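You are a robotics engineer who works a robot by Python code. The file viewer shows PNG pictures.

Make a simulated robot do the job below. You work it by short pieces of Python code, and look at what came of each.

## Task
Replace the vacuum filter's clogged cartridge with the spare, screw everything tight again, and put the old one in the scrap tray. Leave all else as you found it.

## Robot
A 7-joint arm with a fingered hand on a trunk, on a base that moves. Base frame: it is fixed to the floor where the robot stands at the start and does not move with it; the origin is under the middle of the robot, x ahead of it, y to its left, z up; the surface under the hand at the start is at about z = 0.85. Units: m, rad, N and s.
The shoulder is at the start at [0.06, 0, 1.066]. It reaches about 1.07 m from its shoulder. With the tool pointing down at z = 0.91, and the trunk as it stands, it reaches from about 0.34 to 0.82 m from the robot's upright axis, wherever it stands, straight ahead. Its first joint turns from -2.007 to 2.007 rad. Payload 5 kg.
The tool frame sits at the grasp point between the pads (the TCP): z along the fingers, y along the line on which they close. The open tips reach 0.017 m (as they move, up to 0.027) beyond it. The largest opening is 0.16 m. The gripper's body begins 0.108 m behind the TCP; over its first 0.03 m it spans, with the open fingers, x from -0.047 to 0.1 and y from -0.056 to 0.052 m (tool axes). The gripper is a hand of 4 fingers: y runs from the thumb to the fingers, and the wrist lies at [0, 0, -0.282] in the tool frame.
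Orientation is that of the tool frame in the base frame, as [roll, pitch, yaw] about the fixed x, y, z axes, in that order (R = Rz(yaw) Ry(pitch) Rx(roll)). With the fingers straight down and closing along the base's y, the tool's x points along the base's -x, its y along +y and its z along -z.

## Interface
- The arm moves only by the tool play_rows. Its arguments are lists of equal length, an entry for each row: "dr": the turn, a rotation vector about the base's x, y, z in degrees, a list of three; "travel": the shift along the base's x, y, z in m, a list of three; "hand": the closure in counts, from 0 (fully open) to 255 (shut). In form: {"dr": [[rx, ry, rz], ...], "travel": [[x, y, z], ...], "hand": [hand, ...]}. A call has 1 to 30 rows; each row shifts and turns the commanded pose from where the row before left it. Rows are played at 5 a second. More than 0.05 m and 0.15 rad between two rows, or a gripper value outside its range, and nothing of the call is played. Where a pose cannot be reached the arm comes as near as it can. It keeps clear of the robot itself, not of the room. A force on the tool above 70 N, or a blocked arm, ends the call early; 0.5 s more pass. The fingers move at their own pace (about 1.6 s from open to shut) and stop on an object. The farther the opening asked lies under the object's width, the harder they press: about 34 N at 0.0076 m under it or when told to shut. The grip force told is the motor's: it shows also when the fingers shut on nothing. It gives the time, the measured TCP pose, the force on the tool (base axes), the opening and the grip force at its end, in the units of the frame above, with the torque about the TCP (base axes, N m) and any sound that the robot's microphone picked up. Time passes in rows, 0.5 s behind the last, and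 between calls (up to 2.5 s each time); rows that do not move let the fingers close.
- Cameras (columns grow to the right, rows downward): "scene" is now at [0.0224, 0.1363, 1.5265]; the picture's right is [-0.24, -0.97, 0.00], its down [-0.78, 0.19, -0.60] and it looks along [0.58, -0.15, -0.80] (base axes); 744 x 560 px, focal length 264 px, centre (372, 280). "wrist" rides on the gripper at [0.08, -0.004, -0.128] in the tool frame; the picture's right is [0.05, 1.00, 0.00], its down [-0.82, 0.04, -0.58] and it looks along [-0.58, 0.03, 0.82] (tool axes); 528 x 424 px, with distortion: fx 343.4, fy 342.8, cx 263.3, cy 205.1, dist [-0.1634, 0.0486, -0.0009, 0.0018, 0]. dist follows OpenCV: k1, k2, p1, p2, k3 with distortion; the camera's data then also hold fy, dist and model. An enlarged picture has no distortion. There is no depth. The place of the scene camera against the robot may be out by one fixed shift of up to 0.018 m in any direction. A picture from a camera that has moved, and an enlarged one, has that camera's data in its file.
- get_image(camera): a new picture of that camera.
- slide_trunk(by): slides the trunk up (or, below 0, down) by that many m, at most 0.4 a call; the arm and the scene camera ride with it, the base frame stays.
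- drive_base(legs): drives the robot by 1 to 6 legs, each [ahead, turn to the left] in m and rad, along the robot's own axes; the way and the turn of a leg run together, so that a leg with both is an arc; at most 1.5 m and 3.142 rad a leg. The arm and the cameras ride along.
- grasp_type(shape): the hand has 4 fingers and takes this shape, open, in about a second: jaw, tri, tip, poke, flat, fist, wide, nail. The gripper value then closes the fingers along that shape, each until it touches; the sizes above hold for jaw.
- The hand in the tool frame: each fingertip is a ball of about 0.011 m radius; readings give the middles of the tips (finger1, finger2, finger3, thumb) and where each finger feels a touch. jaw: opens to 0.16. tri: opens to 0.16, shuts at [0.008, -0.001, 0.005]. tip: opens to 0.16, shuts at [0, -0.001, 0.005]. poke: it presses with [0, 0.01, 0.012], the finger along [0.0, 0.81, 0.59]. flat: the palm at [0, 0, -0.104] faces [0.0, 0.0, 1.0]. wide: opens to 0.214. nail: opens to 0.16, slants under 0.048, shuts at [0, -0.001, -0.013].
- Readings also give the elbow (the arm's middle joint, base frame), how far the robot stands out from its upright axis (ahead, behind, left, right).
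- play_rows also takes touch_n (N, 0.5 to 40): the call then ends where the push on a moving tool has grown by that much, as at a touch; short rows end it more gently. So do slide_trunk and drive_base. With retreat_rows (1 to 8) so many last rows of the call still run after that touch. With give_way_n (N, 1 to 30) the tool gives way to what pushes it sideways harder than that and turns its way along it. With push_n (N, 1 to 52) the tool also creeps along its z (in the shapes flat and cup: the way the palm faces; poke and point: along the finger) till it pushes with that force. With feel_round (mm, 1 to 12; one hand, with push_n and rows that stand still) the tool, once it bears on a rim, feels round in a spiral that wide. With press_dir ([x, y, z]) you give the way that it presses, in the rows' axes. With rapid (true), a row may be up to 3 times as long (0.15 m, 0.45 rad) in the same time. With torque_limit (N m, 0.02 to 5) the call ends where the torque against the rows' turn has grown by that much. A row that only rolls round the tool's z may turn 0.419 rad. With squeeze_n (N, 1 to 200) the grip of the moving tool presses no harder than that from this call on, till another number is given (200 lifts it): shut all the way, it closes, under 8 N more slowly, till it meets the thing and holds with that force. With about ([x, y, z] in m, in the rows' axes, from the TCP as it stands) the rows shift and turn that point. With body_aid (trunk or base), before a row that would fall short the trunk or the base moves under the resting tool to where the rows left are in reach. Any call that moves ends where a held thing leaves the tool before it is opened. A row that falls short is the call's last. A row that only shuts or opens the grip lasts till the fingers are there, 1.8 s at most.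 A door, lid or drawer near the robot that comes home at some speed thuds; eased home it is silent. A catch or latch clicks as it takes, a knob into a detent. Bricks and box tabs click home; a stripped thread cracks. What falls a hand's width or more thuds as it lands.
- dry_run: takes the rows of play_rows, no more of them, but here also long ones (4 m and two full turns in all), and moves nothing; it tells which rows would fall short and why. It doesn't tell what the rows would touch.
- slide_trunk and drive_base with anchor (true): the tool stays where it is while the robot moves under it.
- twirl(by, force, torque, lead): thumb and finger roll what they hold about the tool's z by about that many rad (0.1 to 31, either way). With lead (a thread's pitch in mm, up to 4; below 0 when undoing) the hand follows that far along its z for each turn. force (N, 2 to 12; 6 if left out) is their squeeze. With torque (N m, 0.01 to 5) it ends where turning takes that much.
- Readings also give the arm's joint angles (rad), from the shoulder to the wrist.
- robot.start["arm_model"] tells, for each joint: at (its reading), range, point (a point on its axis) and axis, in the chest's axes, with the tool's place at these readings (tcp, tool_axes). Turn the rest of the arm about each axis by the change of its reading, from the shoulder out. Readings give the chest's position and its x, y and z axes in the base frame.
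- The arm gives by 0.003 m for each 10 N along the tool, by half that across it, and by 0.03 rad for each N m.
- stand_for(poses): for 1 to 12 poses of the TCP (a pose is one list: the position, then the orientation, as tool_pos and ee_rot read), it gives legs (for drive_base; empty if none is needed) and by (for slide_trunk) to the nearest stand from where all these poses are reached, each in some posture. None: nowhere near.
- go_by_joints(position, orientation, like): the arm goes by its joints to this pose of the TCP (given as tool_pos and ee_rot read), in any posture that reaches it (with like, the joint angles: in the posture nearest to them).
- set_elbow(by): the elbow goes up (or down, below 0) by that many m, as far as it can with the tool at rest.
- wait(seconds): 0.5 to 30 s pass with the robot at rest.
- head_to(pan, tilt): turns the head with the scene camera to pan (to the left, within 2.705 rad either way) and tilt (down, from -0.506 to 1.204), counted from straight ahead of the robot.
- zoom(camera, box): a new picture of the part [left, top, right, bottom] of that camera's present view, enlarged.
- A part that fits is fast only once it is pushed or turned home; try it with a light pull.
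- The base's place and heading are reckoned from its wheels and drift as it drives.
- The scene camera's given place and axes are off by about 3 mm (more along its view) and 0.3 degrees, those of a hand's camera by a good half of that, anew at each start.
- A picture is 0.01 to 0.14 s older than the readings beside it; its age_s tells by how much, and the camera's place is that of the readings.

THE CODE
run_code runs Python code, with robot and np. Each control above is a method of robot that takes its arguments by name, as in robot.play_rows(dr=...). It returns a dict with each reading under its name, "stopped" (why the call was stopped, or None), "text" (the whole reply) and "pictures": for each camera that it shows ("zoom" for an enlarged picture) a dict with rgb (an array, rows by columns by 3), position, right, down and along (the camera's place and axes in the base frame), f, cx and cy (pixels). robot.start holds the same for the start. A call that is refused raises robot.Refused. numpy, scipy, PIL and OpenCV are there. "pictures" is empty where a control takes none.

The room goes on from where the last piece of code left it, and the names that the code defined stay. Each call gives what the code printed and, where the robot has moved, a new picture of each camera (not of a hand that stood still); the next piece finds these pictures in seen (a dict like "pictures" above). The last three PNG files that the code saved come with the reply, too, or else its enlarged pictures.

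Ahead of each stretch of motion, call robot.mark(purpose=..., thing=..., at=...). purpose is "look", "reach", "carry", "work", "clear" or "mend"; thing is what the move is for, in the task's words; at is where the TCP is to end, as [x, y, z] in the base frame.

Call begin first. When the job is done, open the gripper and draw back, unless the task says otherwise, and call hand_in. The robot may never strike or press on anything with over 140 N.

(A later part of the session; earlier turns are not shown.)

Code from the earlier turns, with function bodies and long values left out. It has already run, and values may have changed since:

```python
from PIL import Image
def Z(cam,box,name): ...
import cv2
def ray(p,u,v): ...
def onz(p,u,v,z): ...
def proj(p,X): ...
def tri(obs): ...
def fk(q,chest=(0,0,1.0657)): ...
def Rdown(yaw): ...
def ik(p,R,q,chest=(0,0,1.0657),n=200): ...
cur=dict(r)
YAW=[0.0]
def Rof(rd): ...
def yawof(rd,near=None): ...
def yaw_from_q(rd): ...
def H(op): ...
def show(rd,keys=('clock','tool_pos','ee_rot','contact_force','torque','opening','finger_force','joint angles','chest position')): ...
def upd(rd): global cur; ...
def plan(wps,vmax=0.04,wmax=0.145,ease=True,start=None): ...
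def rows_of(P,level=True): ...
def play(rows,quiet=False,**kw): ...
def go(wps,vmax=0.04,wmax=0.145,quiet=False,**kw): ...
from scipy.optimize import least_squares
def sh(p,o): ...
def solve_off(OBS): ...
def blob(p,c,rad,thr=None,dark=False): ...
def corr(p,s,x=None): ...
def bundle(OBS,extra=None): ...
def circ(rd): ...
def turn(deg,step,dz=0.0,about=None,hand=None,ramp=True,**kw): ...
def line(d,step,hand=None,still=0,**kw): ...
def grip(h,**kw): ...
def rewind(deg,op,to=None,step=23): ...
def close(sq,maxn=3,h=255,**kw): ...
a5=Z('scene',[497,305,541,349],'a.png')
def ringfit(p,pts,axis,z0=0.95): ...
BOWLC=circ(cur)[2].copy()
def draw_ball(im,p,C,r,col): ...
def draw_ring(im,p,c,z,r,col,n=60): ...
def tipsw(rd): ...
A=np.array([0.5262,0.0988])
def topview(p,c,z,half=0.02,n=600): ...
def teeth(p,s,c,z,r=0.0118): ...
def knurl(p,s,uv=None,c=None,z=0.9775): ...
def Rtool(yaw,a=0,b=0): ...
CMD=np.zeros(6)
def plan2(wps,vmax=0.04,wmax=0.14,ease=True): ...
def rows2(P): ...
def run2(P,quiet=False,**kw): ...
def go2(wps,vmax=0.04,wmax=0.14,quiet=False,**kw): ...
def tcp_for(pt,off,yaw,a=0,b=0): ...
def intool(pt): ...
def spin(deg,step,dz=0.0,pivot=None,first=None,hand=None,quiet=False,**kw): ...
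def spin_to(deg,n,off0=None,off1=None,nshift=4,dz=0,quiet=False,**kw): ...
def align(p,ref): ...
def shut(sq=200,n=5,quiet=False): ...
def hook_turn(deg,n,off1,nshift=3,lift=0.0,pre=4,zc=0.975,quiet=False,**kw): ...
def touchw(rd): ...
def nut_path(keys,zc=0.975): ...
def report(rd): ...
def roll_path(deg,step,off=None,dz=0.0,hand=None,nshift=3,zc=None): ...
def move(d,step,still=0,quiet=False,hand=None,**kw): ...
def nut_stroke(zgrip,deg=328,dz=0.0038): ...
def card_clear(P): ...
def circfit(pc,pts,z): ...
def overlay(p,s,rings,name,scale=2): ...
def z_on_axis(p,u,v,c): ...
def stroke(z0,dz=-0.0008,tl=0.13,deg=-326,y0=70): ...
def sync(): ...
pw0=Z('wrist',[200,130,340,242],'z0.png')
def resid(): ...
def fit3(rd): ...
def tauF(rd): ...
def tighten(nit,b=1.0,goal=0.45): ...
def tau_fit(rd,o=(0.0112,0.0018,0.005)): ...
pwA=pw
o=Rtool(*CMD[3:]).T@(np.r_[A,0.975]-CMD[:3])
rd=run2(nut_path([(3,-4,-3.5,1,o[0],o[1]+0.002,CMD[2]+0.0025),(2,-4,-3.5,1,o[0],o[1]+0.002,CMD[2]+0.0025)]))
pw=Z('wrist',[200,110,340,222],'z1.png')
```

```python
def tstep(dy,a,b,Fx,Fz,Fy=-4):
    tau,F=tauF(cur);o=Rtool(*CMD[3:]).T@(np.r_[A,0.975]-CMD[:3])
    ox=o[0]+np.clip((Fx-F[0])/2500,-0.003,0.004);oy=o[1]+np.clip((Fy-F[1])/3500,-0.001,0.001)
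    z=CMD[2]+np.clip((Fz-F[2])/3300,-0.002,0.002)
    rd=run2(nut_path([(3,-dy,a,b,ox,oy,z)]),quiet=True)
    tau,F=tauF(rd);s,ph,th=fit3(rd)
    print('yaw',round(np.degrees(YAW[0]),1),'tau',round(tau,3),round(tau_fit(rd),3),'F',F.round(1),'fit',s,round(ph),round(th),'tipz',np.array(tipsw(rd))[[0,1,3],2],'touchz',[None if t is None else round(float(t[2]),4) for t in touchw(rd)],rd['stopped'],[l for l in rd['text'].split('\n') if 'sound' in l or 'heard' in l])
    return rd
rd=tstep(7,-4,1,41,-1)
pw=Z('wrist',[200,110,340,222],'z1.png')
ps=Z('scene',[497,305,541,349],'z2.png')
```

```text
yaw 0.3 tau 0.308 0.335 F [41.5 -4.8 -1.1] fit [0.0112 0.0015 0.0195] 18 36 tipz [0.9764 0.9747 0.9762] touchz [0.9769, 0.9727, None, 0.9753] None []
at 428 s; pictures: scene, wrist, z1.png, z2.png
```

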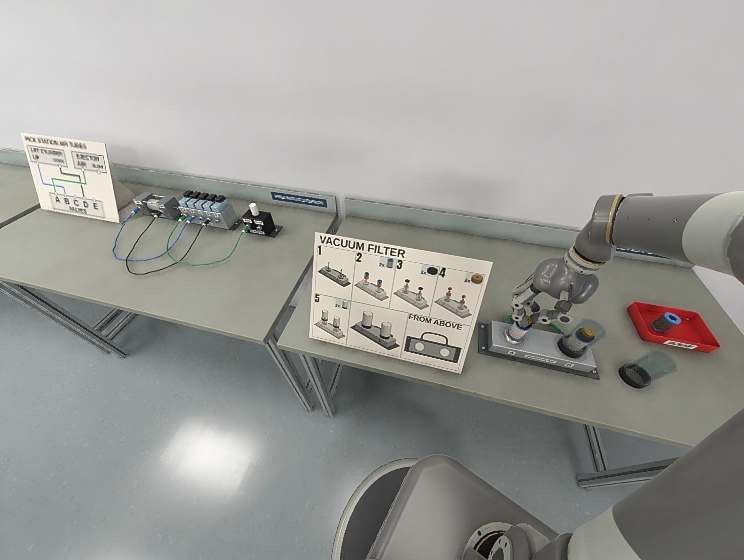

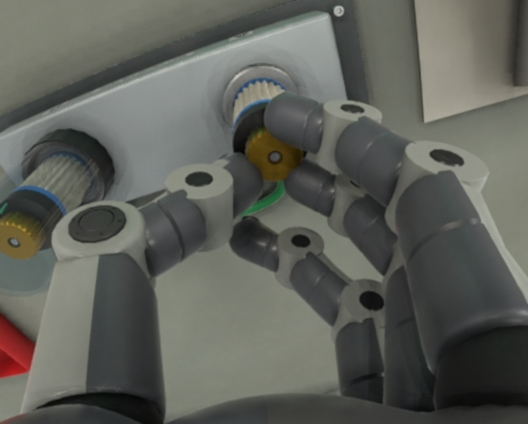

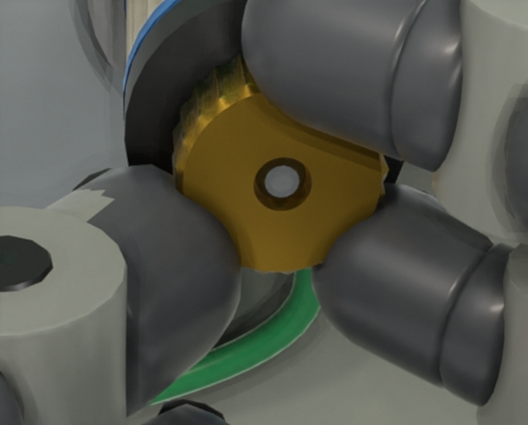

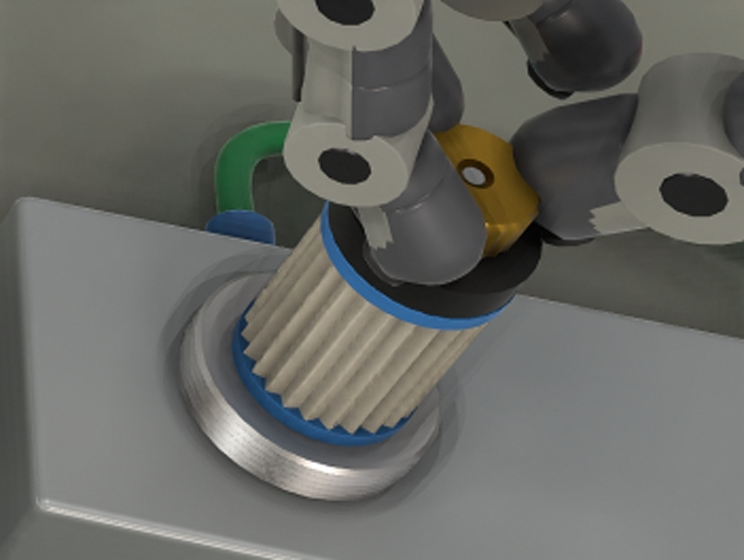

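```python
for i in range(3):
    rd=tstep(9,-4,1,41,0)
    s,ph,th=fit3(rd)
    if rd['stopped'] or tau_fit(rd)>0.46 or s[0]>0.0135 or ph<7:break
pw=Z('wrist',[200,110,340,222],'z1.png')
ps=Z('scene',[497,305,541,349],'z2.png')
```

```text
yaw -8.6 tau 0.287 0.355 F [39.6 -7.9  0.2] fit [0.0112 0.0015 0.0195] 18 36 tipz [0.9763 0.9748 0.9763] touchz [0.9768, 0.9745, None, 0.9755] None []
yaw -17.5 tau 0.317 0.393 F [34.4 -6.6  1.8] fit [0.0109 0.002  0.0197] 17 35 tipz [0.9765 0.9755 0.9765] touchz [0.9767, 0.9728, None, 0.9762] None []
yaw -26.4 tau 0.364 0.422 F [38.6 -4.6 -2.7] fit [0.0109 0.002  0.0197] 17 35 tipz [0.9762 0.9752 0.976 ] touchz [0.9764, 0.9708, None, 0.9754] None []
at 431 s; pictures: scene, wrist, z1.png, z2.png
```

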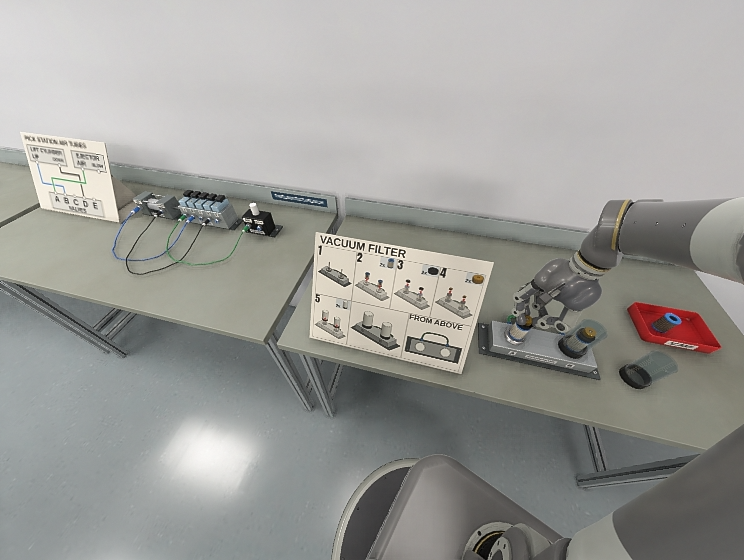

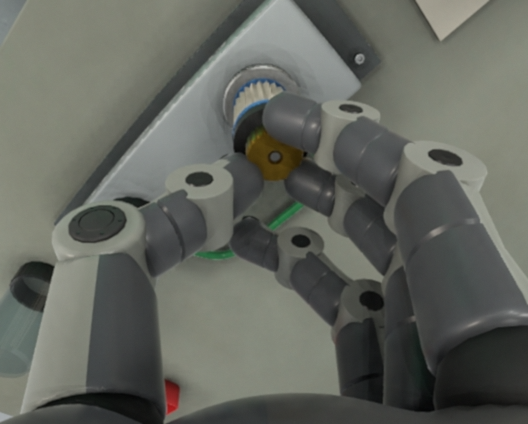

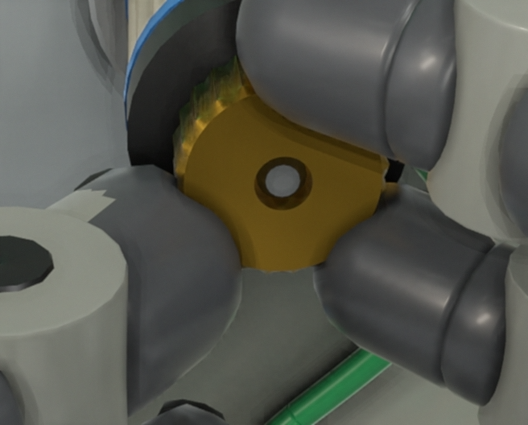

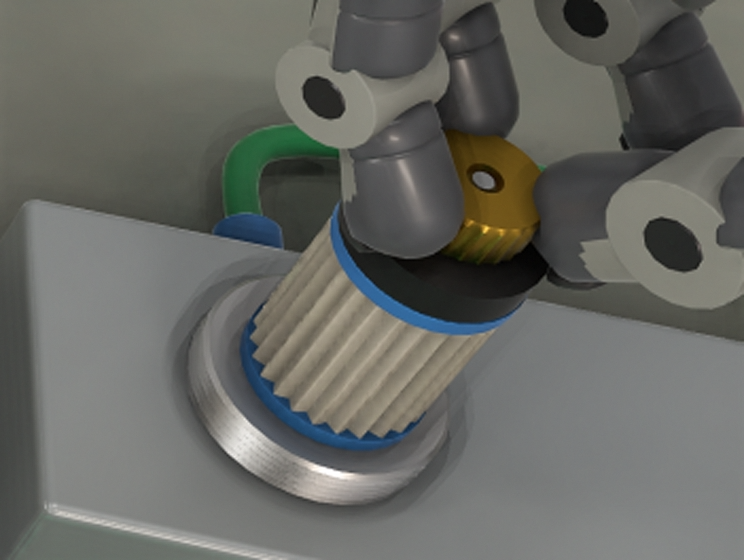

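```python
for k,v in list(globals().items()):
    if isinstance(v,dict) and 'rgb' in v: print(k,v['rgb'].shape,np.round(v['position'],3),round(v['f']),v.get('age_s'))
def crop(p,c,r=45,s=6):
    return cv2.resize(p['rgb'][c[1]-r:c[1]+r,c[0]-r:c[0]+r],None,fx=s,fy=s,interpolation=cv2.INTER_CUBIC)
Image.fromarray(np.hstack([crop(a5,(471,180)),crop(ps,(485,178))])).save('z1.png')
```

```text
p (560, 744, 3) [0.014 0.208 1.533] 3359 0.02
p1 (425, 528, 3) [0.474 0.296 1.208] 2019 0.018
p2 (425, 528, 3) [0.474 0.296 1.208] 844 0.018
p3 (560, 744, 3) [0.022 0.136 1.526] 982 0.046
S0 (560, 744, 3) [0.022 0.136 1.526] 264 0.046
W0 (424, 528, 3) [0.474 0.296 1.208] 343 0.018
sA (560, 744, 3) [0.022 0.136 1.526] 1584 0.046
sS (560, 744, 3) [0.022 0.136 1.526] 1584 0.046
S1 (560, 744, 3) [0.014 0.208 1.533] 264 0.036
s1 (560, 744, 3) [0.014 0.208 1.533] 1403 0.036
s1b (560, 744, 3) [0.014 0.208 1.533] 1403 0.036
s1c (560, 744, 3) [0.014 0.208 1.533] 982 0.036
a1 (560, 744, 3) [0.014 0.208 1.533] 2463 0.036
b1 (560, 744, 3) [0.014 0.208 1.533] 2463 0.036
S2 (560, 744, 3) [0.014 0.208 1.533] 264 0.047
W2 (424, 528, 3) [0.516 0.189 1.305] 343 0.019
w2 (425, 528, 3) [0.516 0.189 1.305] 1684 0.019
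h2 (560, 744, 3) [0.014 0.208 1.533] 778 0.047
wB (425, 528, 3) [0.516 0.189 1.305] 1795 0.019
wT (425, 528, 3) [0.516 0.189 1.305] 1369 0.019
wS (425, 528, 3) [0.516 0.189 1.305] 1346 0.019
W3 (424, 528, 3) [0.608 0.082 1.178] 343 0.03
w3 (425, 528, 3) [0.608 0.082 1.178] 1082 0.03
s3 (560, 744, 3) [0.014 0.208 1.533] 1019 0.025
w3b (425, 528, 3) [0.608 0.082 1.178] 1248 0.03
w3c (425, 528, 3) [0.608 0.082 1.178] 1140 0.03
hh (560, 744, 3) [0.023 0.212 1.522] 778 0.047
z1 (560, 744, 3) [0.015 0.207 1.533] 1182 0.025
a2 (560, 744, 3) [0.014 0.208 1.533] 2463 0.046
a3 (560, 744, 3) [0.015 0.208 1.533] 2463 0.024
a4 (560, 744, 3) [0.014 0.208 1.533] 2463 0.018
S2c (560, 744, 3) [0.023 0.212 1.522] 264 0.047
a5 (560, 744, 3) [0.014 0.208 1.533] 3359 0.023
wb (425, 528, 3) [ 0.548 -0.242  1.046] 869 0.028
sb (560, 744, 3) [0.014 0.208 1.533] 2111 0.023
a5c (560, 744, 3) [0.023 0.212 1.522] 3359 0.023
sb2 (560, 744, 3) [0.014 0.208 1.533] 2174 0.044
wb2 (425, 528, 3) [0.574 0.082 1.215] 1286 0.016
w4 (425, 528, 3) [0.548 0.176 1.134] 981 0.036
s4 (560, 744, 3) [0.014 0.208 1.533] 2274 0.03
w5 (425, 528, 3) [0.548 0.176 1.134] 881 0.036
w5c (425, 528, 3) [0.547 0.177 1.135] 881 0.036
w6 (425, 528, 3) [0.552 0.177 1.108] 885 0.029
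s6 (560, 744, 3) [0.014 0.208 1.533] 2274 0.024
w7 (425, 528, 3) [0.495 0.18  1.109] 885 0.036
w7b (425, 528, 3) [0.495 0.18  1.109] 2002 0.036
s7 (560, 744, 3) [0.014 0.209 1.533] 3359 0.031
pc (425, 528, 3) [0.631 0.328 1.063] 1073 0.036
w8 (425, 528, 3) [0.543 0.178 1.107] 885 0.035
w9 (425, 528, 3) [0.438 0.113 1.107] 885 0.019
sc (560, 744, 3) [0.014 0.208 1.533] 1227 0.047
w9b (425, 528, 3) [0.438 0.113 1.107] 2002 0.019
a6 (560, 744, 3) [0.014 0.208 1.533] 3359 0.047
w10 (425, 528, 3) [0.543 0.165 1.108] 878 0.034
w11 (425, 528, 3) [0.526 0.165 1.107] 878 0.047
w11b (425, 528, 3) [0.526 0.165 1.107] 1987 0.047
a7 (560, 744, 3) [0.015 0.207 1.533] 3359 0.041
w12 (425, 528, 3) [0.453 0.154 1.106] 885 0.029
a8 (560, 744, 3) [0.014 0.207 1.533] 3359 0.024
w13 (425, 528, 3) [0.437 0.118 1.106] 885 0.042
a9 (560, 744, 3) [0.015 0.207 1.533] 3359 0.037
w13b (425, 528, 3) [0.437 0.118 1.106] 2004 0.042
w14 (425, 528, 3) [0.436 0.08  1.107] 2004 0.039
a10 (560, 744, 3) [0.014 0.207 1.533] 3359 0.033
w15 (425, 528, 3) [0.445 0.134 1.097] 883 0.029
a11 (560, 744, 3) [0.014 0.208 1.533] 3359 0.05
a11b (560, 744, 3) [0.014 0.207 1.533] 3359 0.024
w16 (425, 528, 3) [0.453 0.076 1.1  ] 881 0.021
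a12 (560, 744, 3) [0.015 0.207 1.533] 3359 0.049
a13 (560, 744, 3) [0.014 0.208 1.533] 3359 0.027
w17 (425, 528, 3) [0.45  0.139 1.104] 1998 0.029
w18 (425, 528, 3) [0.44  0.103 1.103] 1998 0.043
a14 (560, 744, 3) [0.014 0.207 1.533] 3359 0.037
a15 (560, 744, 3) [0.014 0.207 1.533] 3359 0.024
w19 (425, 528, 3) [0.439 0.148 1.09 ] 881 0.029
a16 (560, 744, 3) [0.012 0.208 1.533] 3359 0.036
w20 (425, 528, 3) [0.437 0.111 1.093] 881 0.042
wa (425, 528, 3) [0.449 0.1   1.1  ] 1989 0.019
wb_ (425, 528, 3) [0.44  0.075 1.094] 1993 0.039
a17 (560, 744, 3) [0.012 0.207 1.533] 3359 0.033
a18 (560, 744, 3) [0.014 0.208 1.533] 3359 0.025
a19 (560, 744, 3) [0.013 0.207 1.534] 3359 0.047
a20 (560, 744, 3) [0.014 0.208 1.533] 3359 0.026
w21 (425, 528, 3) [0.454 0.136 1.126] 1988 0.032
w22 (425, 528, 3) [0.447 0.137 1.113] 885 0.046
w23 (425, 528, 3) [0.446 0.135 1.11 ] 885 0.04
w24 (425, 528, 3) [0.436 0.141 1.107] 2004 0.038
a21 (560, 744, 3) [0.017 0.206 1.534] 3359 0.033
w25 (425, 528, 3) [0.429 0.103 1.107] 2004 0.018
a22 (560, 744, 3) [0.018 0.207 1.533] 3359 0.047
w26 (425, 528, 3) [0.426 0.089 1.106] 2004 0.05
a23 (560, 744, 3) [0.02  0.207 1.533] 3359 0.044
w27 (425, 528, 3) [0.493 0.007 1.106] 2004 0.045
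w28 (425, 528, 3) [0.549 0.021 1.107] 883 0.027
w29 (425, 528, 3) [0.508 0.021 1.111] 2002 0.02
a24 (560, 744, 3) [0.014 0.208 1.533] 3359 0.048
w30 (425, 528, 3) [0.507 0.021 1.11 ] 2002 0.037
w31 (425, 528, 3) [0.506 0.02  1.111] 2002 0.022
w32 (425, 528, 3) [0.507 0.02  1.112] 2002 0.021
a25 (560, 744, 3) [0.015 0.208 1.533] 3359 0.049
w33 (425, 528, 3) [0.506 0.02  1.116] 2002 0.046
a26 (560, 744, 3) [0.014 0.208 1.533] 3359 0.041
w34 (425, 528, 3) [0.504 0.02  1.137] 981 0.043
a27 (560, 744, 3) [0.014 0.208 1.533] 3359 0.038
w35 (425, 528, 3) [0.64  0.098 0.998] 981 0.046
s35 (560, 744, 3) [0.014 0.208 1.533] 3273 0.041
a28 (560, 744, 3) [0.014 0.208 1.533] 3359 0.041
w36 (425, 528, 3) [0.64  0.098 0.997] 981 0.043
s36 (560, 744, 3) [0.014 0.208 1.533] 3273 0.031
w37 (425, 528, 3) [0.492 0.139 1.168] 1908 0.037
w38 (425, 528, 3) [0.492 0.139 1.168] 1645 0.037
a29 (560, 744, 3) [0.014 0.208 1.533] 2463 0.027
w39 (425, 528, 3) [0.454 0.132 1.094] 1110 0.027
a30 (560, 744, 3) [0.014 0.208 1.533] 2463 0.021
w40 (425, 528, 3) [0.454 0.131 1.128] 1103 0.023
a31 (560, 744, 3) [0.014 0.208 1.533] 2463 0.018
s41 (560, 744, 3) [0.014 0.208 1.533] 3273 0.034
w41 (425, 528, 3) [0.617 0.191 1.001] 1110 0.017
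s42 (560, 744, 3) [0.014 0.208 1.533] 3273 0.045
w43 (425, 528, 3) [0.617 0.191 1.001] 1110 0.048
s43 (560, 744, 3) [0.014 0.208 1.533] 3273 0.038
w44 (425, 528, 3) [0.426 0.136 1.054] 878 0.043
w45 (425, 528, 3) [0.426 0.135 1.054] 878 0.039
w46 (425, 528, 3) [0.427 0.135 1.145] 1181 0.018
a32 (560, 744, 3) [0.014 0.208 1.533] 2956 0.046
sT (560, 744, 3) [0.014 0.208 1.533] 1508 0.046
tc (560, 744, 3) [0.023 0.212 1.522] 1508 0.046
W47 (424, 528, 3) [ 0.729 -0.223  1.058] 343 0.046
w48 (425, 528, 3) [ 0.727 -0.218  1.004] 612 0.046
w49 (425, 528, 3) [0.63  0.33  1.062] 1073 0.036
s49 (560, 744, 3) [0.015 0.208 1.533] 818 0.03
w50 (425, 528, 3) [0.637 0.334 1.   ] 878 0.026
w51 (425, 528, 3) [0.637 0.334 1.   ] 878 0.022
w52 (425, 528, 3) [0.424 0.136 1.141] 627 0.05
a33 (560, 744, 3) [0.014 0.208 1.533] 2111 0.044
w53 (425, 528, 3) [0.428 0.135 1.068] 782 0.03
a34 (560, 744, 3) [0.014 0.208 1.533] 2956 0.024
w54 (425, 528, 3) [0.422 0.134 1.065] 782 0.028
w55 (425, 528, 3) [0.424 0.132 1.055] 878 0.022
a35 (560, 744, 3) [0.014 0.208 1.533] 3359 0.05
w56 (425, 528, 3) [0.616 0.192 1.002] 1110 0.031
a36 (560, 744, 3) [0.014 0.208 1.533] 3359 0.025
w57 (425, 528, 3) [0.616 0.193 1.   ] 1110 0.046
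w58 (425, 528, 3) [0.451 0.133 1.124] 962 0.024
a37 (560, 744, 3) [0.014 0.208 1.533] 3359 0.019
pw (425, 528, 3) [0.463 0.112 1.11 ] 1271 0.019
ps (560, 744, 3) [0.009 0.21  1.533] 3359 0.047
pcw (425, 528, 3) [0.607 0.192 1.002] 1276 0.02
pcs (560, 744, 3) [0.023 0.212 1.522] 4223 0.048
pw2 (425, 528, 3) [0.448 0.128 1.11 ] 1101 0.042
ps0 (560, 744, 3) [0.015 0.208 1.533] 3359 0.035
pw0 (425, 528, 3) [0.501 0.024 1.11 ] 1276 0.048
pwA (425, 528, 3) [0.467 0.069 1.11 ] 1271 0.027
at 431 s; pictures: z1.png
```

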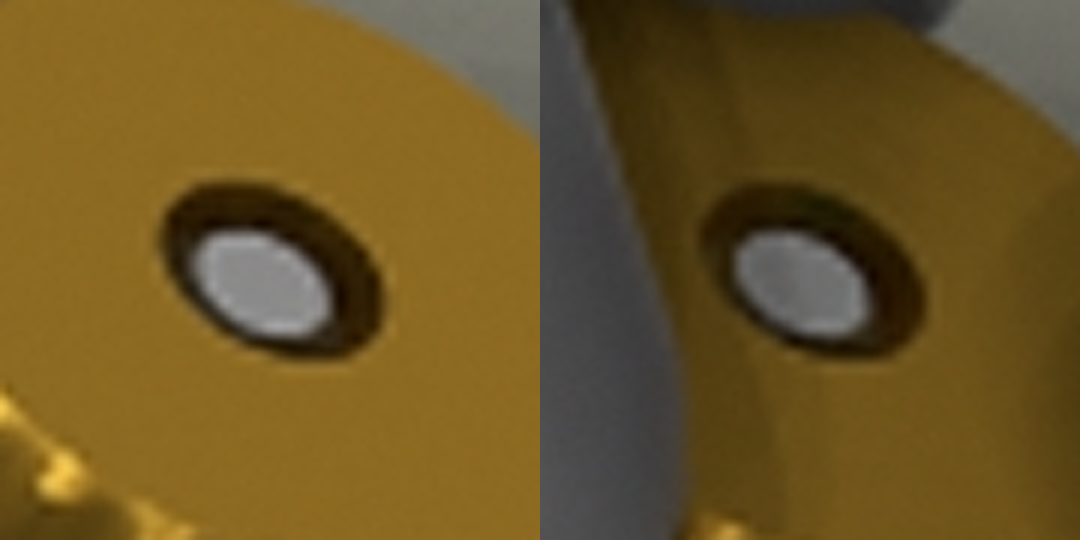

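```python
from scipy.ndimage import map_coordinates
def depth(p,s,dbg=None):
    pc=corr(p,s);im=p['rgb'].astype(float)
    # find the bright grey tip near the predicted place
    u,v=proj(pc,np.r_[A,0.977])[0]
    sc=p['f']/np.linalg.norm(np.array(pc['position'])-np.r_[A,0.977])
    R=int(0.0045*sc);x0,y0=int(u)-R,int(v)-R
    B=cv2.GaussianBlur(im[:,:,2],(0,0),0.001*sc)[max(y0,0):y0+2*R,max(x0,0):x0+2*R]
    j,i=np.unravel_index(np.argmax(B),B.shape);c=onz(pc,i+max(x0,0),j+max(y0,0),0.977)[:2]
    th=np.linspace(0,2*np.pi,72,endpoint=False)
    def edge(c,z,r0,r1,ch,sign):
        rs=np.linspace(r0,r1,80);out=[]
        for t in th:
            X=np.c_[c[0]+rs*np.cos(t),c[1]+rs*np.sin(t),np.full(80,z)];q=proj(pc,X)
            g=map_coordinates(ch,[q[:,1],q[:,0]],order=3,mode='nearest');d=sign*np.gradient(g);k=np.argmax(d[3:-3])+3
            w=np.clip(d-0.5*d[k],0,None)*(np.abs(np.arange(80)-k)<12);r=(rs*w).sum()/w.sum()
            out.append([c[0]+r*np.cos(t),c[1]+r*np.sin(t)])
        out=np.array(out)*1000
        s=least_squares(lambda e:np.linalg.norm(out-e[:2],axis=1)-e[2],np.r_[out.mean(0),2],loss='soft_l1',f_scale=0.02)
        return s.x/1000,np.median(np.abs(s.fun))
    for k in range(2): e1,r1=edge(c,0.977,0.0012,0.0028,im[:,:,2],-1);c=e1[:2]
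    d=np.r_[c,0.977]-np.array(pc['position']);d/=-d[2]
    c2=c+0.0007*d[:2]
    for k in range(2): e2,r2=edge(c2,0.977,0.0028,0.004,im[:,:,0]-im[:,:,2],1);c2=e2[:2]
    dd=(c2-c);h=d[:2]
    return 'depth mm %.3f cross %.3f r %.3f %.3f res %.3f %.3f'%(1000*dd@h/(h@h),1000*np.cross(h,dd)/np.linalg.norm(h),1000*e1[2],1000*e2[2],r1,r2)
pwN=Z('wrist',[231,123,319,194],'z1.png')
for n in ['w7b','w9b','w11b','w13b','w14','w17','w18','wa','wb_','w21','w24','w25','w26','w27','pw0','pwA','pw','pwN']:
    try: print(n,depth(globals()[n],0))
    except Exception as e: print(n,'x',e)
for n in ['a5','s7','a6','a7','a8','a9','a10','a11','a12','a20','a21','a22','a23','ps']:
    try: print(n,depth(globals()[n],1))
    except Exception as e: print(n,'x',e)
```

```text
w7b depth mm 0.748 cross 0.002 r 1.993 3.365 res 0.009 0.031
w9b depth mm 0.804 cross -0.004 r 2.018 3.405 res 0.011 0.010
w11b depth mm 0.400 cross -0.050 r 1.983 3.196 res 0.010 0.070
w13b depth mm 0.843 cross 0.016 r 2.020 3.408 res 0.009 0.013
w14 depth mm 0.765 cross 0.007 r 2.012 3.367 res 0.009 0.036
w17 depth mm 0.817 cross 0.014 r 2.010 3.405 res 0.010 0.011
w18 depth mm 0.262 cross 0.335 r 1.732 3.263 res 0.272 0.264
wa depth mm 1.275 cross -0.101 r 2.040 3.386 res 0.368 0.215
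wb_ depth mm 0.859 cross 0.013 r 2.016 3.415 res 0.009 0.011
w21 depth mm 0.793 cross 0.006 r 2.007 3.395 res 0.009 0.006
w24 depth mm 0.802 cross 0.012 r 2.027 3.418 res 0.009 0.012
w25 depth mm 0.806 cross 0.010 r 2.022 3.412 res 0.008 0.014
w26 depth mm 0.815 cross 0.009 r 2.026 3.409 res 0.010 0.011
w27 depth mm 0.950 cross 0.021 r 1.990 3.356 res 0.007 0.010
pw0 depth mm 0.806 cross -0.002 r 2.037 3.361 res 0.010 0.019
pwA depth mm 0.793 cross 0.007 r 2.028 3.405 res 0.011 0.011
pw depth mm 0.755 cross -0.002 r 2.009 3.372 res 0.009 0.015
pwN depth mm 0.746 cross 0.004 r 1.989 3.388 res 0.009 0.010
a5 depth mm 0.714 cross -0.013 r 1.988 3.328 res 0.025 0.051
s7 depth mm 1.024 cross -0.114 r 2.133 3.427 res 0.326 0.233
a6 depth mm 0.736 cross 0.013 r 1.981 3.259 res 0.021 0.057
a7 depth mm 0.801 cross 0.038 r 1.983 3.305 res 0.037 0.078
a8 depth mm 0.844 cross 0.006 r 1.986 3.303 res 0.027 0.062
a9 depth mm 0.824 cross 0.029 r 1.989 3.262 res 0.031 0.053
a10 depth mm 0.913 cross -0.052 r 1.979 3.233 res 0.023 0.090
a11 depth mm 0.831 cross 0.057 r 1.974 3.320 res 0.020 0.068
code159:16: RuntimeWarning: invalid value encountered in scalar divide
  w=np.clip(d-0.5*d[k],0,None)*(np.abs(np.arange(80)-k)<12);r=(rs*w).sum()/w.sum()
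a12 x Initial guess is outside of provided bounds
a20 depth mm 0.787 cross 0.006 r 1.992 3.300 res 0.016 0.065
a21 depth mm 0.804 cross 0.014 r 1.978 3.326 res 0.021 0.074
a22 depth mm 0.784 cross -0.016 r 2.000 3.299 res 0.020 0.086
a23 depth mm 0.757 cross 0.003 r 1.980 3.236 res 0.022 0.063
ps depth mm 0.715 cross -0.028 r 1.985 3.330 res 0.017 0.051
at 431 s; pictures: z1.png
```

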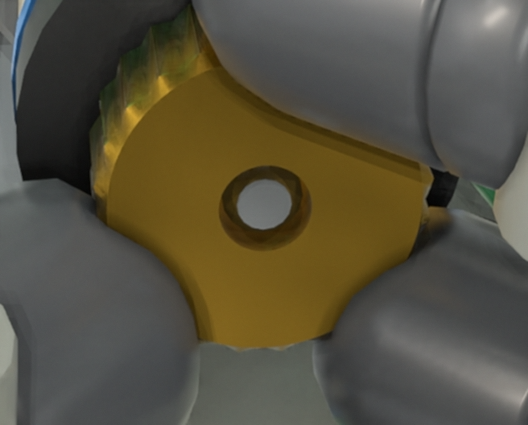

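```python
def unwrap(p,z=0.977,r0=0.0095,r1=0.0145):
    pc=corr(p,0);im=p['rgb']
    u,v=proj(pc,np.r_[A,0.977])[0];sc=p['f']/np.linalg.norm(np.array(pc['position'])-np.r_[A,0.977])
    R=int(0.0045*sc);x0,y0=int(u)-R,int(v)-R
    B=im[y0:y0+2*R,x0:x0+2*R,2].astype(float);m=(B>0.75*B.max());m=cv2.morphologyEx(m.astype(np.uint8),cv2.MORPH_OPEN,np.ones((5,5)))
    jj,ii=np.nonzero(m);c=onz(pc,ii.mean()+x0,jj.mean()+y0,0.977)[:2]
    th=np.radians(np.arange(0,360,0.25));rs=np.linspace(r0,r1,100)
    T,Rr=np.meshgrid(th,rs);q=proj(pc,np.c_[c[0]+(Rr*np.cos(T)).ravel(),c[1]+(Rr*np.sin(T)).ravel(),np.full(T.size,z)])
    o=cv2.remap(im,q[:,0].reshape(T.shape).astype(np.float32),q[:,1].reshape(T.shape).astype(np.float32),cv2.INTER_CUBIC)
    o=np.clip(o.astype(float)*1.6,0,255).astype(np.uint8)
    for a in range(0,360,15): cv2.line(o,(a*4,0),(a*4,12),(255,0,0),1)
    return o
Image.fromarray(np.vstack([unwrap(p_) for p_ in (pw0,pwA,pw,pwN)])).save('z1.png')
```

```text
at 431 s; pictures: z1.png
```

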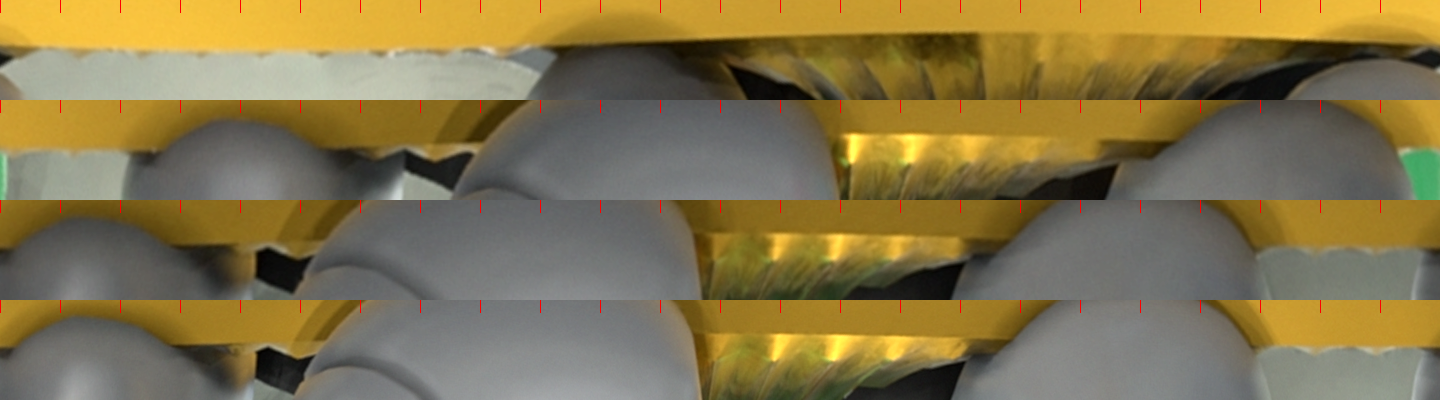

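```python
print([k for k in cur.keys()])
o=Rtool(*CMD[3:]).T@(np.r_[A,0.975]-CMD[:3])
robot.mark(purpose='clear',thing='brass nut of filter A',at=[0.535,0.09,1.03])
P=nut_path([(3,0,-4,2,0.0125,0.001,0.9805),(2,0,-4,2,0.0115,0.001,0.9805)])
P[3:,6]=H(0.045)
rd=run2(P);report(rd)
```

```text
['stopped', 'text', 'clock', 'tool_pos', 'ee_rot', 'contact_force', 'torque', 'opening', 'finger_force', 'shape', 'fingertips', 'touch', 'joint angles', 'elbow', "joints allow a turn about the tool's z of", 'trunk travel left (down, up)', 'robot x, y, heading', 'stands out', 'chest position', 'chest axes', 'head pan, tilt', 'pictures']
stopped: None | yaw -27.4
clock: 432.0; tool_pos: [0.5354, 0.0938, 0.9802]; ee_rot: [3.071, -0.036, 2.664]; contact_force: [-0.1, -0.7, -0.5]; torque: [0.02, 0.02, 0.06]; opening: 0.049; finger_force: 0.1; joint angles: [-0.052, 0.227, 0.108, 1.897, -0.258, 1.18, -1.292]; chest position: [-0.0003, -0.0004, 1.0657]
   joints allow a turn about the tool's z of: [6.109, -1.745]
   cmd [0.536  0.0922 0.9805] [-27.2456  -4.       2.    ] err [-0.0006  0.0016 -0.0003]
   tau about rod 0.053 F tool [-0.2508 -0.7006  0.443 ] rod in tool [ 0.0103 -0.0002  0.0056] [[0.03, 0.0368, 0.0049], [0.0002, 0.0344, 0.0056], [-0.0293, 0.0225, 0.005], [-0.0003, -0.0389, 0.0043]]
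   tip z [0.979  0.977  0.9757 0.9732] touch z []
at 432 s; pictures: scene, wrist
```

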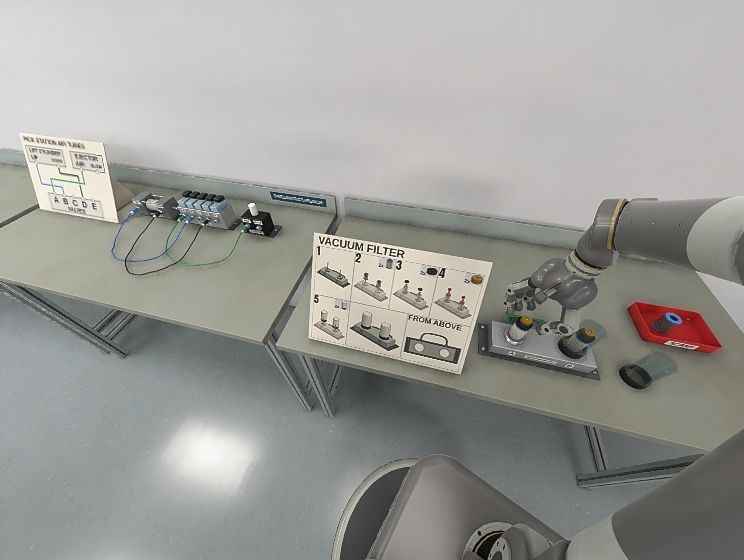

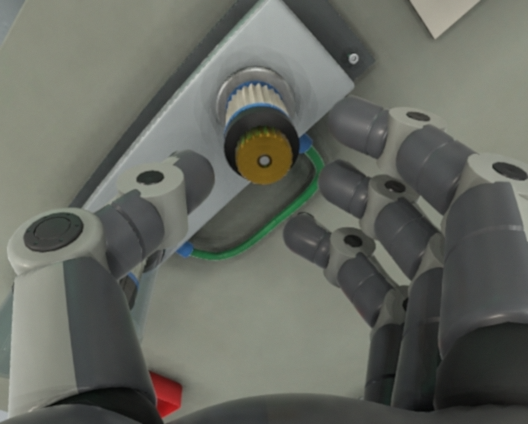

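```python
pwF=Z('wrist',[220,125,308,196],'z0.png');print(depth(pwF,0))
psF=Z('scene',[497,305,541,349],'z1.png');print(depth(psF,1))
Image.fromarray(np.hstack([a5['rgb'][80:540,150:570],align(psF,a5)[80:540,150:570]])).save('z1.png')
pb=Z('scene',[606,340,690,403],'z2.png')
overlay(pb,1,[(BOWLC,0.8505,0.031,(255,0,0)),(BOWLC,0.95,0.027,(0,255,0))],'z2.png',scale=1)
```

```text
depth mm 0.581 cross -0.000 r 1.991 3.381 res 0.008 0.008
depth mm 0.523 cross 0.040 r 1.998 3.300 res 0.024 0.048
at 432 s; pictures: z0.png, z1.png, z2.png
```

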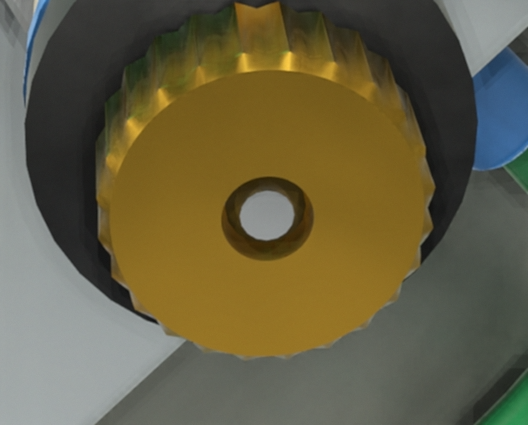

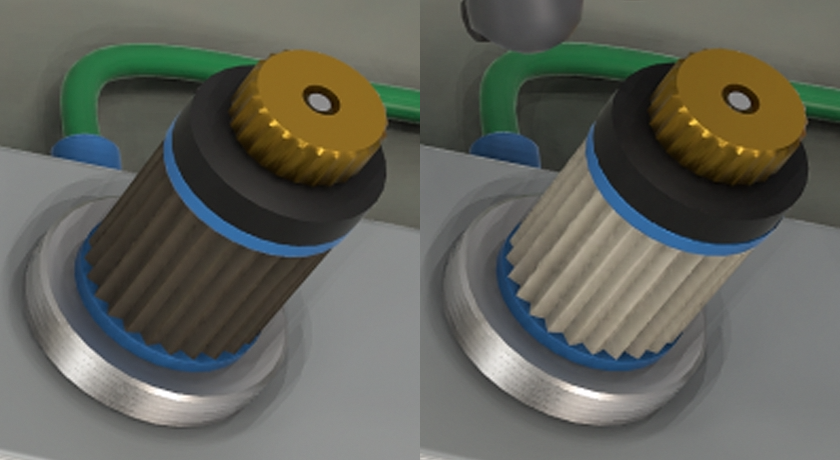

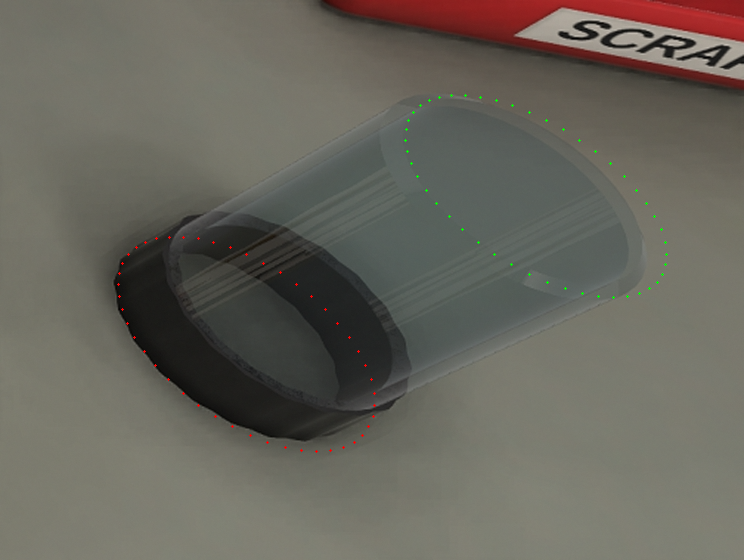

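```python
robot.mark(purpose='reach',thing='bowl of filter A',at=[0.6135,-0.196,0.919])
rd=go2([(0.538,0.088,1.02,-25,-3,1.5,H(0.055)),(0.562,0.01,1.05,-5,0,0,H(0.075)),(0.598,-0.125,1.04,22,0,0,H(0.088)),(0.6135,-0.196,0.985,32,0,0,H(0.088)),(0.6135,-0.196,0.955,32,0,0,H(0.088))],vmax=0.04)
pw=Z('wrist',[150,60,380,244],'z1.png')
overlay(pw,0,[(BOWLC,0.8505,0.031,(255,0,0)),(BOWLC,0.947,0.027,(0,255,0))],'z1.png',scale=1.5)
print(intool(np.r_[BOWLC,0.919]))
```

```text
stopped: None | yaw 31.5
clock: 434.9; tool_pos: [0.6127, -0.1932, 0.9562]; ee_rot: [3.132, 0.002, -2.592]; contact_force: [0.6, -0.9, -0.1]; torque: [0.01, 0.03, 0.03]; opening: 0.0859; finger_force: 0.0; joint angles: [0.398, 0.504, 0.077, 1.55, -0.393, 1.29, -2.796]; chest position: [-0.0003, -0.0003, 1.0657]
   joints allow a turn about the tool's z of: [6.283, -0.349]
   cmd [ 0.6135 -0.196   0.955 ] [32.  0.  0.] err [-0.0008  0.0028  0.0012]
Traceback (most recent call last):
  File "code163", line 5, in <module>
    print(intool(np.r_[BOWLC,0.919]))
          ~~~~~~^^^^^^^^^^^^^^^^^^^^
  File "code52", line 36, in intool
    def intool(pt): return Rof(cur).T@(np.array(pt)-cur['tool_pos'])
                                       ~~~~~~~~~~~~^~~~~~~~~~~~~~~~
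ValueError: operands could not be broadcast together with shapes (4,) (3,)
at 435 s; pictures: scene, wrist, z1.png
```

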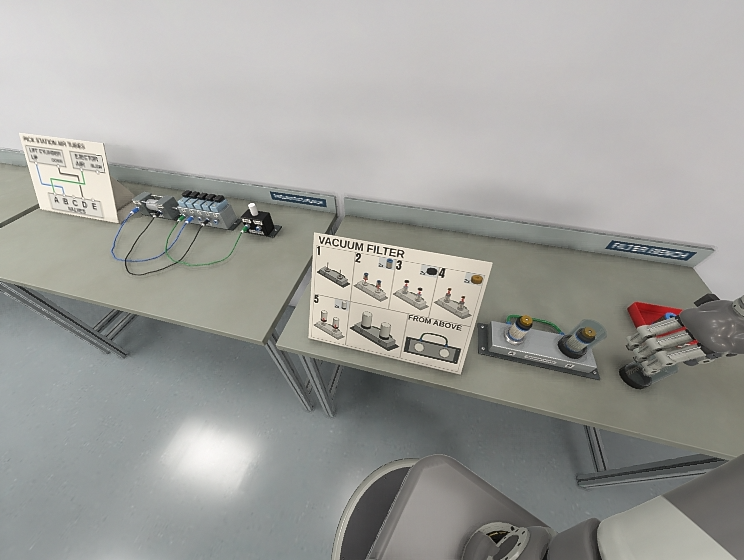

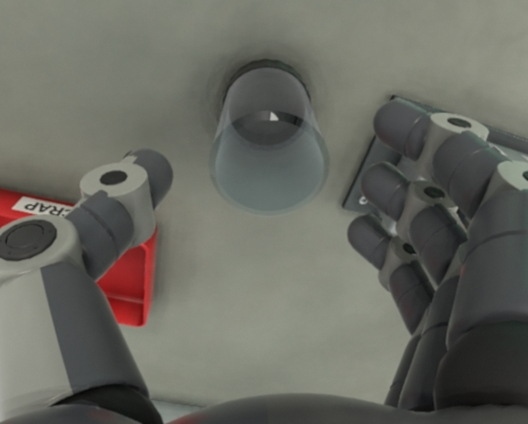

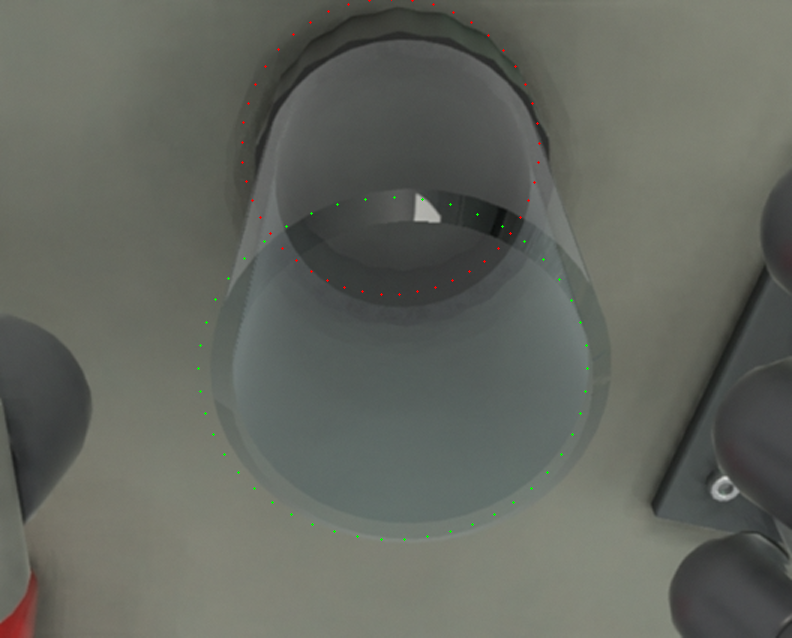

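```python
rd=go2([(CMD[0],CMD[1],0.919,32,0,0,H(0.07))],vmax=0.015,quiet=True);show(rd)
rd=shut(25,n=4);print(circ(rd))
pw=Z('wrist',[150,90,390,282],'z1.png')
```

```text
stopped: None | yaw 31.5
clock: 436.4; tool_pos: [0.6137, -0.1945, 0.9196]; ee_rot: [3.134, 0.002, -2.592]; contact_force: [-0.6, 0.3, -0.4]; torque: [-0.01, -0.01, -0.01]; opening: 0.0699; finger_force: 0.1; joint angles: [0.403, 0.545, 0.08, 1.585, -0.368, 1.194, -2.761]; chest position: [-0.0004, -0.0004, 1.0657]
   joints allow a turn about the tool's z of: [6.283, -0.349]
stopped: None | yaw 31.5
clock: 439.2; tool_pos: [0.6137, -0.1945, 0.9195]; ee_rot: [3.132, 0.002, -2.592]; contact_force: [-0.8, 0.2, 0.8]; torque: [0.02, 0.01, 0.01]; opening: 0.041; finger_force: 24.9; joint angles: [0.403, 0.545, 0.08, 1.585, -0.368, 1.194, -2.761]; chest position: [-0.0003, -0.0005, 1.0657]
   mean force: [-0.05, 0.23, 0.26] / touch: [[0.0252, 0.0183, 0.0056], [0.0004, 0.0302, 0.006], [-0.0246, 0.0136, 0.0062], [0.002, -0.0266, 0.0041]] / joints allow a turn about the tool's z of: [6.283, -0.349]
[[0.0307, 0.0255, 0.0059], [-0.0002, 0.0382, 0.0056], [-0.0296, 0.0177, 0.0063], [-0.0006, -0.0364, 0.0041]]
(array([0.0032, 0.0007, 0.0372]), array([-0.0031, -0.0011,  0.    ]), array([ 0.6106, -0.1956,  0.9195]))
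at 439 s; pictures: scene, wrist, z1.png
```

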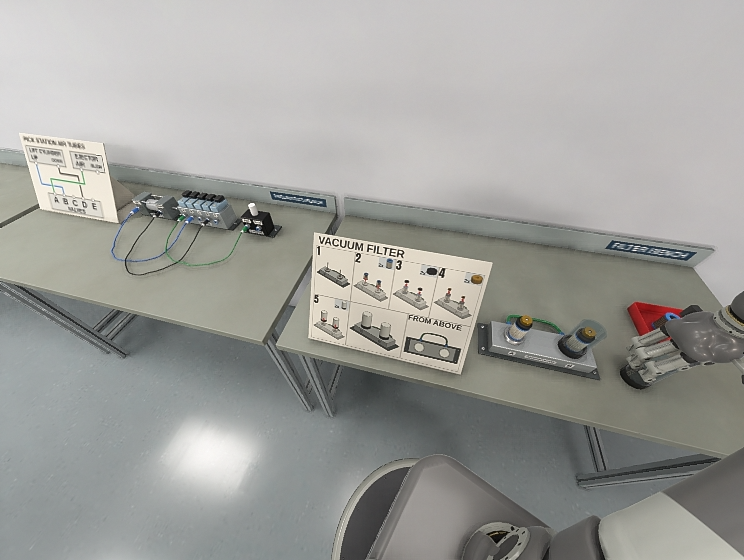

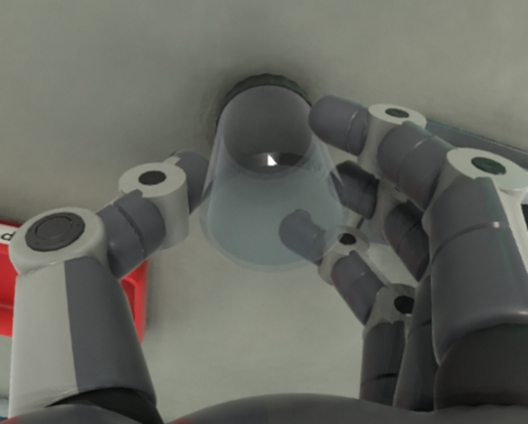

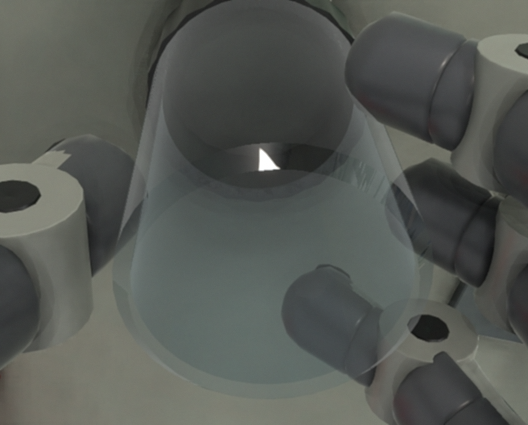

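```python
BO=np.array([0.0032,0.0007,0])
t=tcp_for(np.r_[A,1.06],BO,68);print(t)
robot.mark(purpose='carry',thing='bowl of filter A',at=[float(t[0]),float(t[1]),0.967])
rd=go2([(0.6135,-0.194,0.96,32,0,0,255),(0.603,-0.16,1.06,38,0,0,255),(0.572,-0.04,1.098,52,0,0,255),(0.535,0.078,1.085,66,0,0,255),(t[0],t[1],1.058,68,0,0,255)],vmax=0.035)
print(circ(rd))
ps=Z('scene',[490,270,580,355],'z2.png')
pw=Z('wrist',[170,40,370,280],'z1.png')
```

```text
[0.528  0.1015 1.06  ]
stopped: None | yaw 67.8
clock: 442.7; tool_pos: [0.529, 0.1018, 1.0586]; ee_rot: [3.136, -0.001, -1.958]; contact_force: [-0.2, 0.1, -1.6]; torque: [-0.02, -0.01, -0.02]; opening: 0.041; finger_force: 24.9; joint angles: [0.105, 0.164, 0.353, 1.777, -0.469, 1.44, -2.904]; chest position: [-0.0003, -0.0004, 1.0657]
   touch: [[0.0248, 0.0192, 0.0067], [-0.0001, 0.0294, 0.0065], [-0.0239, 0.0132, 0.0057], [0.0025, -0.0275, 0.0041]] / joints allow a turn about the tool's z of: [5.934, -0.175]
   cmd [0.528  0.1015 1.058 ] [68.  0.  0.] err [0.001  0.0003 0.0006]
(array([0.0032, 0.0008, 0.0372]), array([-0.0019, -0.0026,  0.    ]), array([0.5271, 0.0992, 1.0586]))
at 443 s; pictures: scene, wrist, z2.png, z1.png
```

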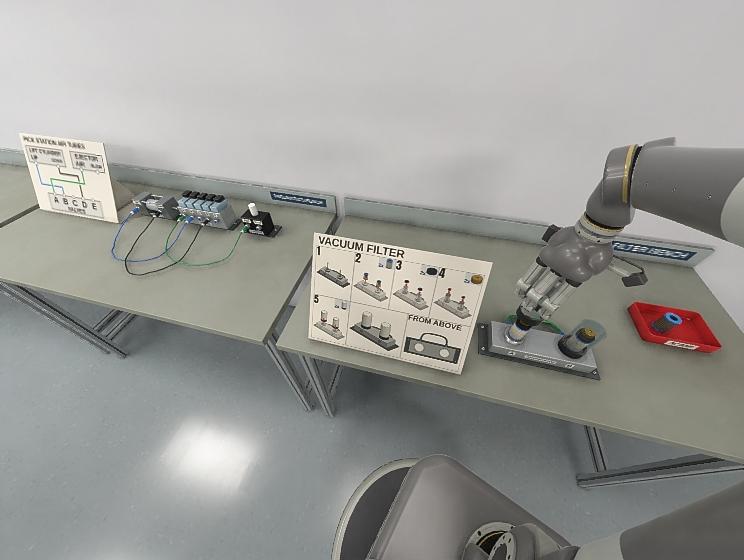

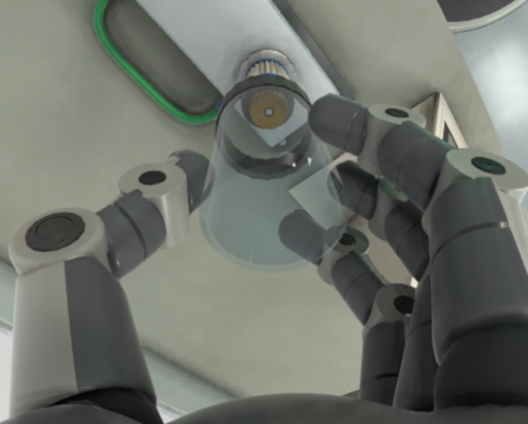

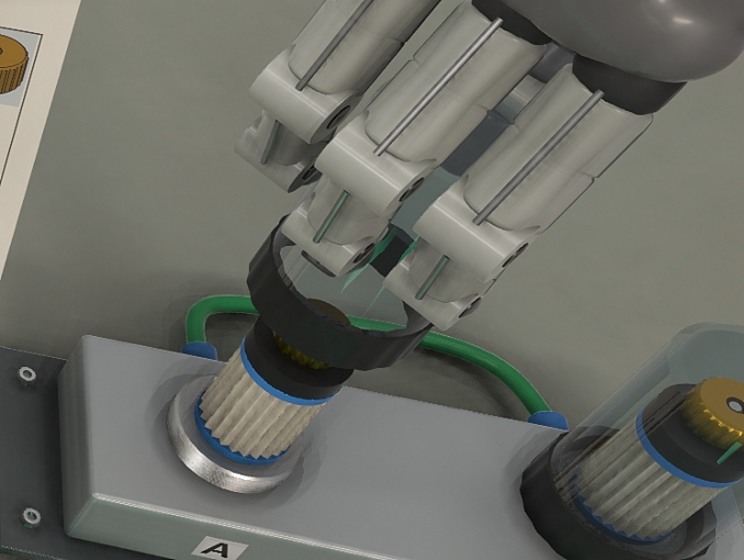

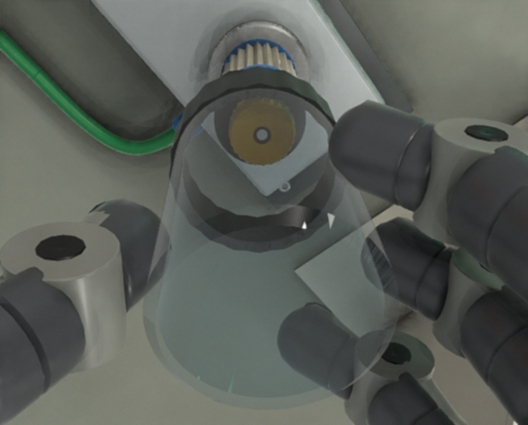

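```python
zb=cur['tool_pos'][2]-0.069
rings=[(A,zb,0.0303,(255,0,0)),(A,zb+0.014,0.0303,(0,255,0)),(A,0.905,0.0245,(255,255,0)),(A,0.9778,0.0113,(0,255,255))]
ps=Z('scene',[497,295,557,352],'z2.png');overlay(ps,1,rings,'z2.png',scale=1.5)
pw=Z('wrist',[208,45,328,185],'z1.png');overlay(pw,0,rings,'z1.png',scale=2)
```

```text
at 443 s; pictures: z2.png, z1.png
```

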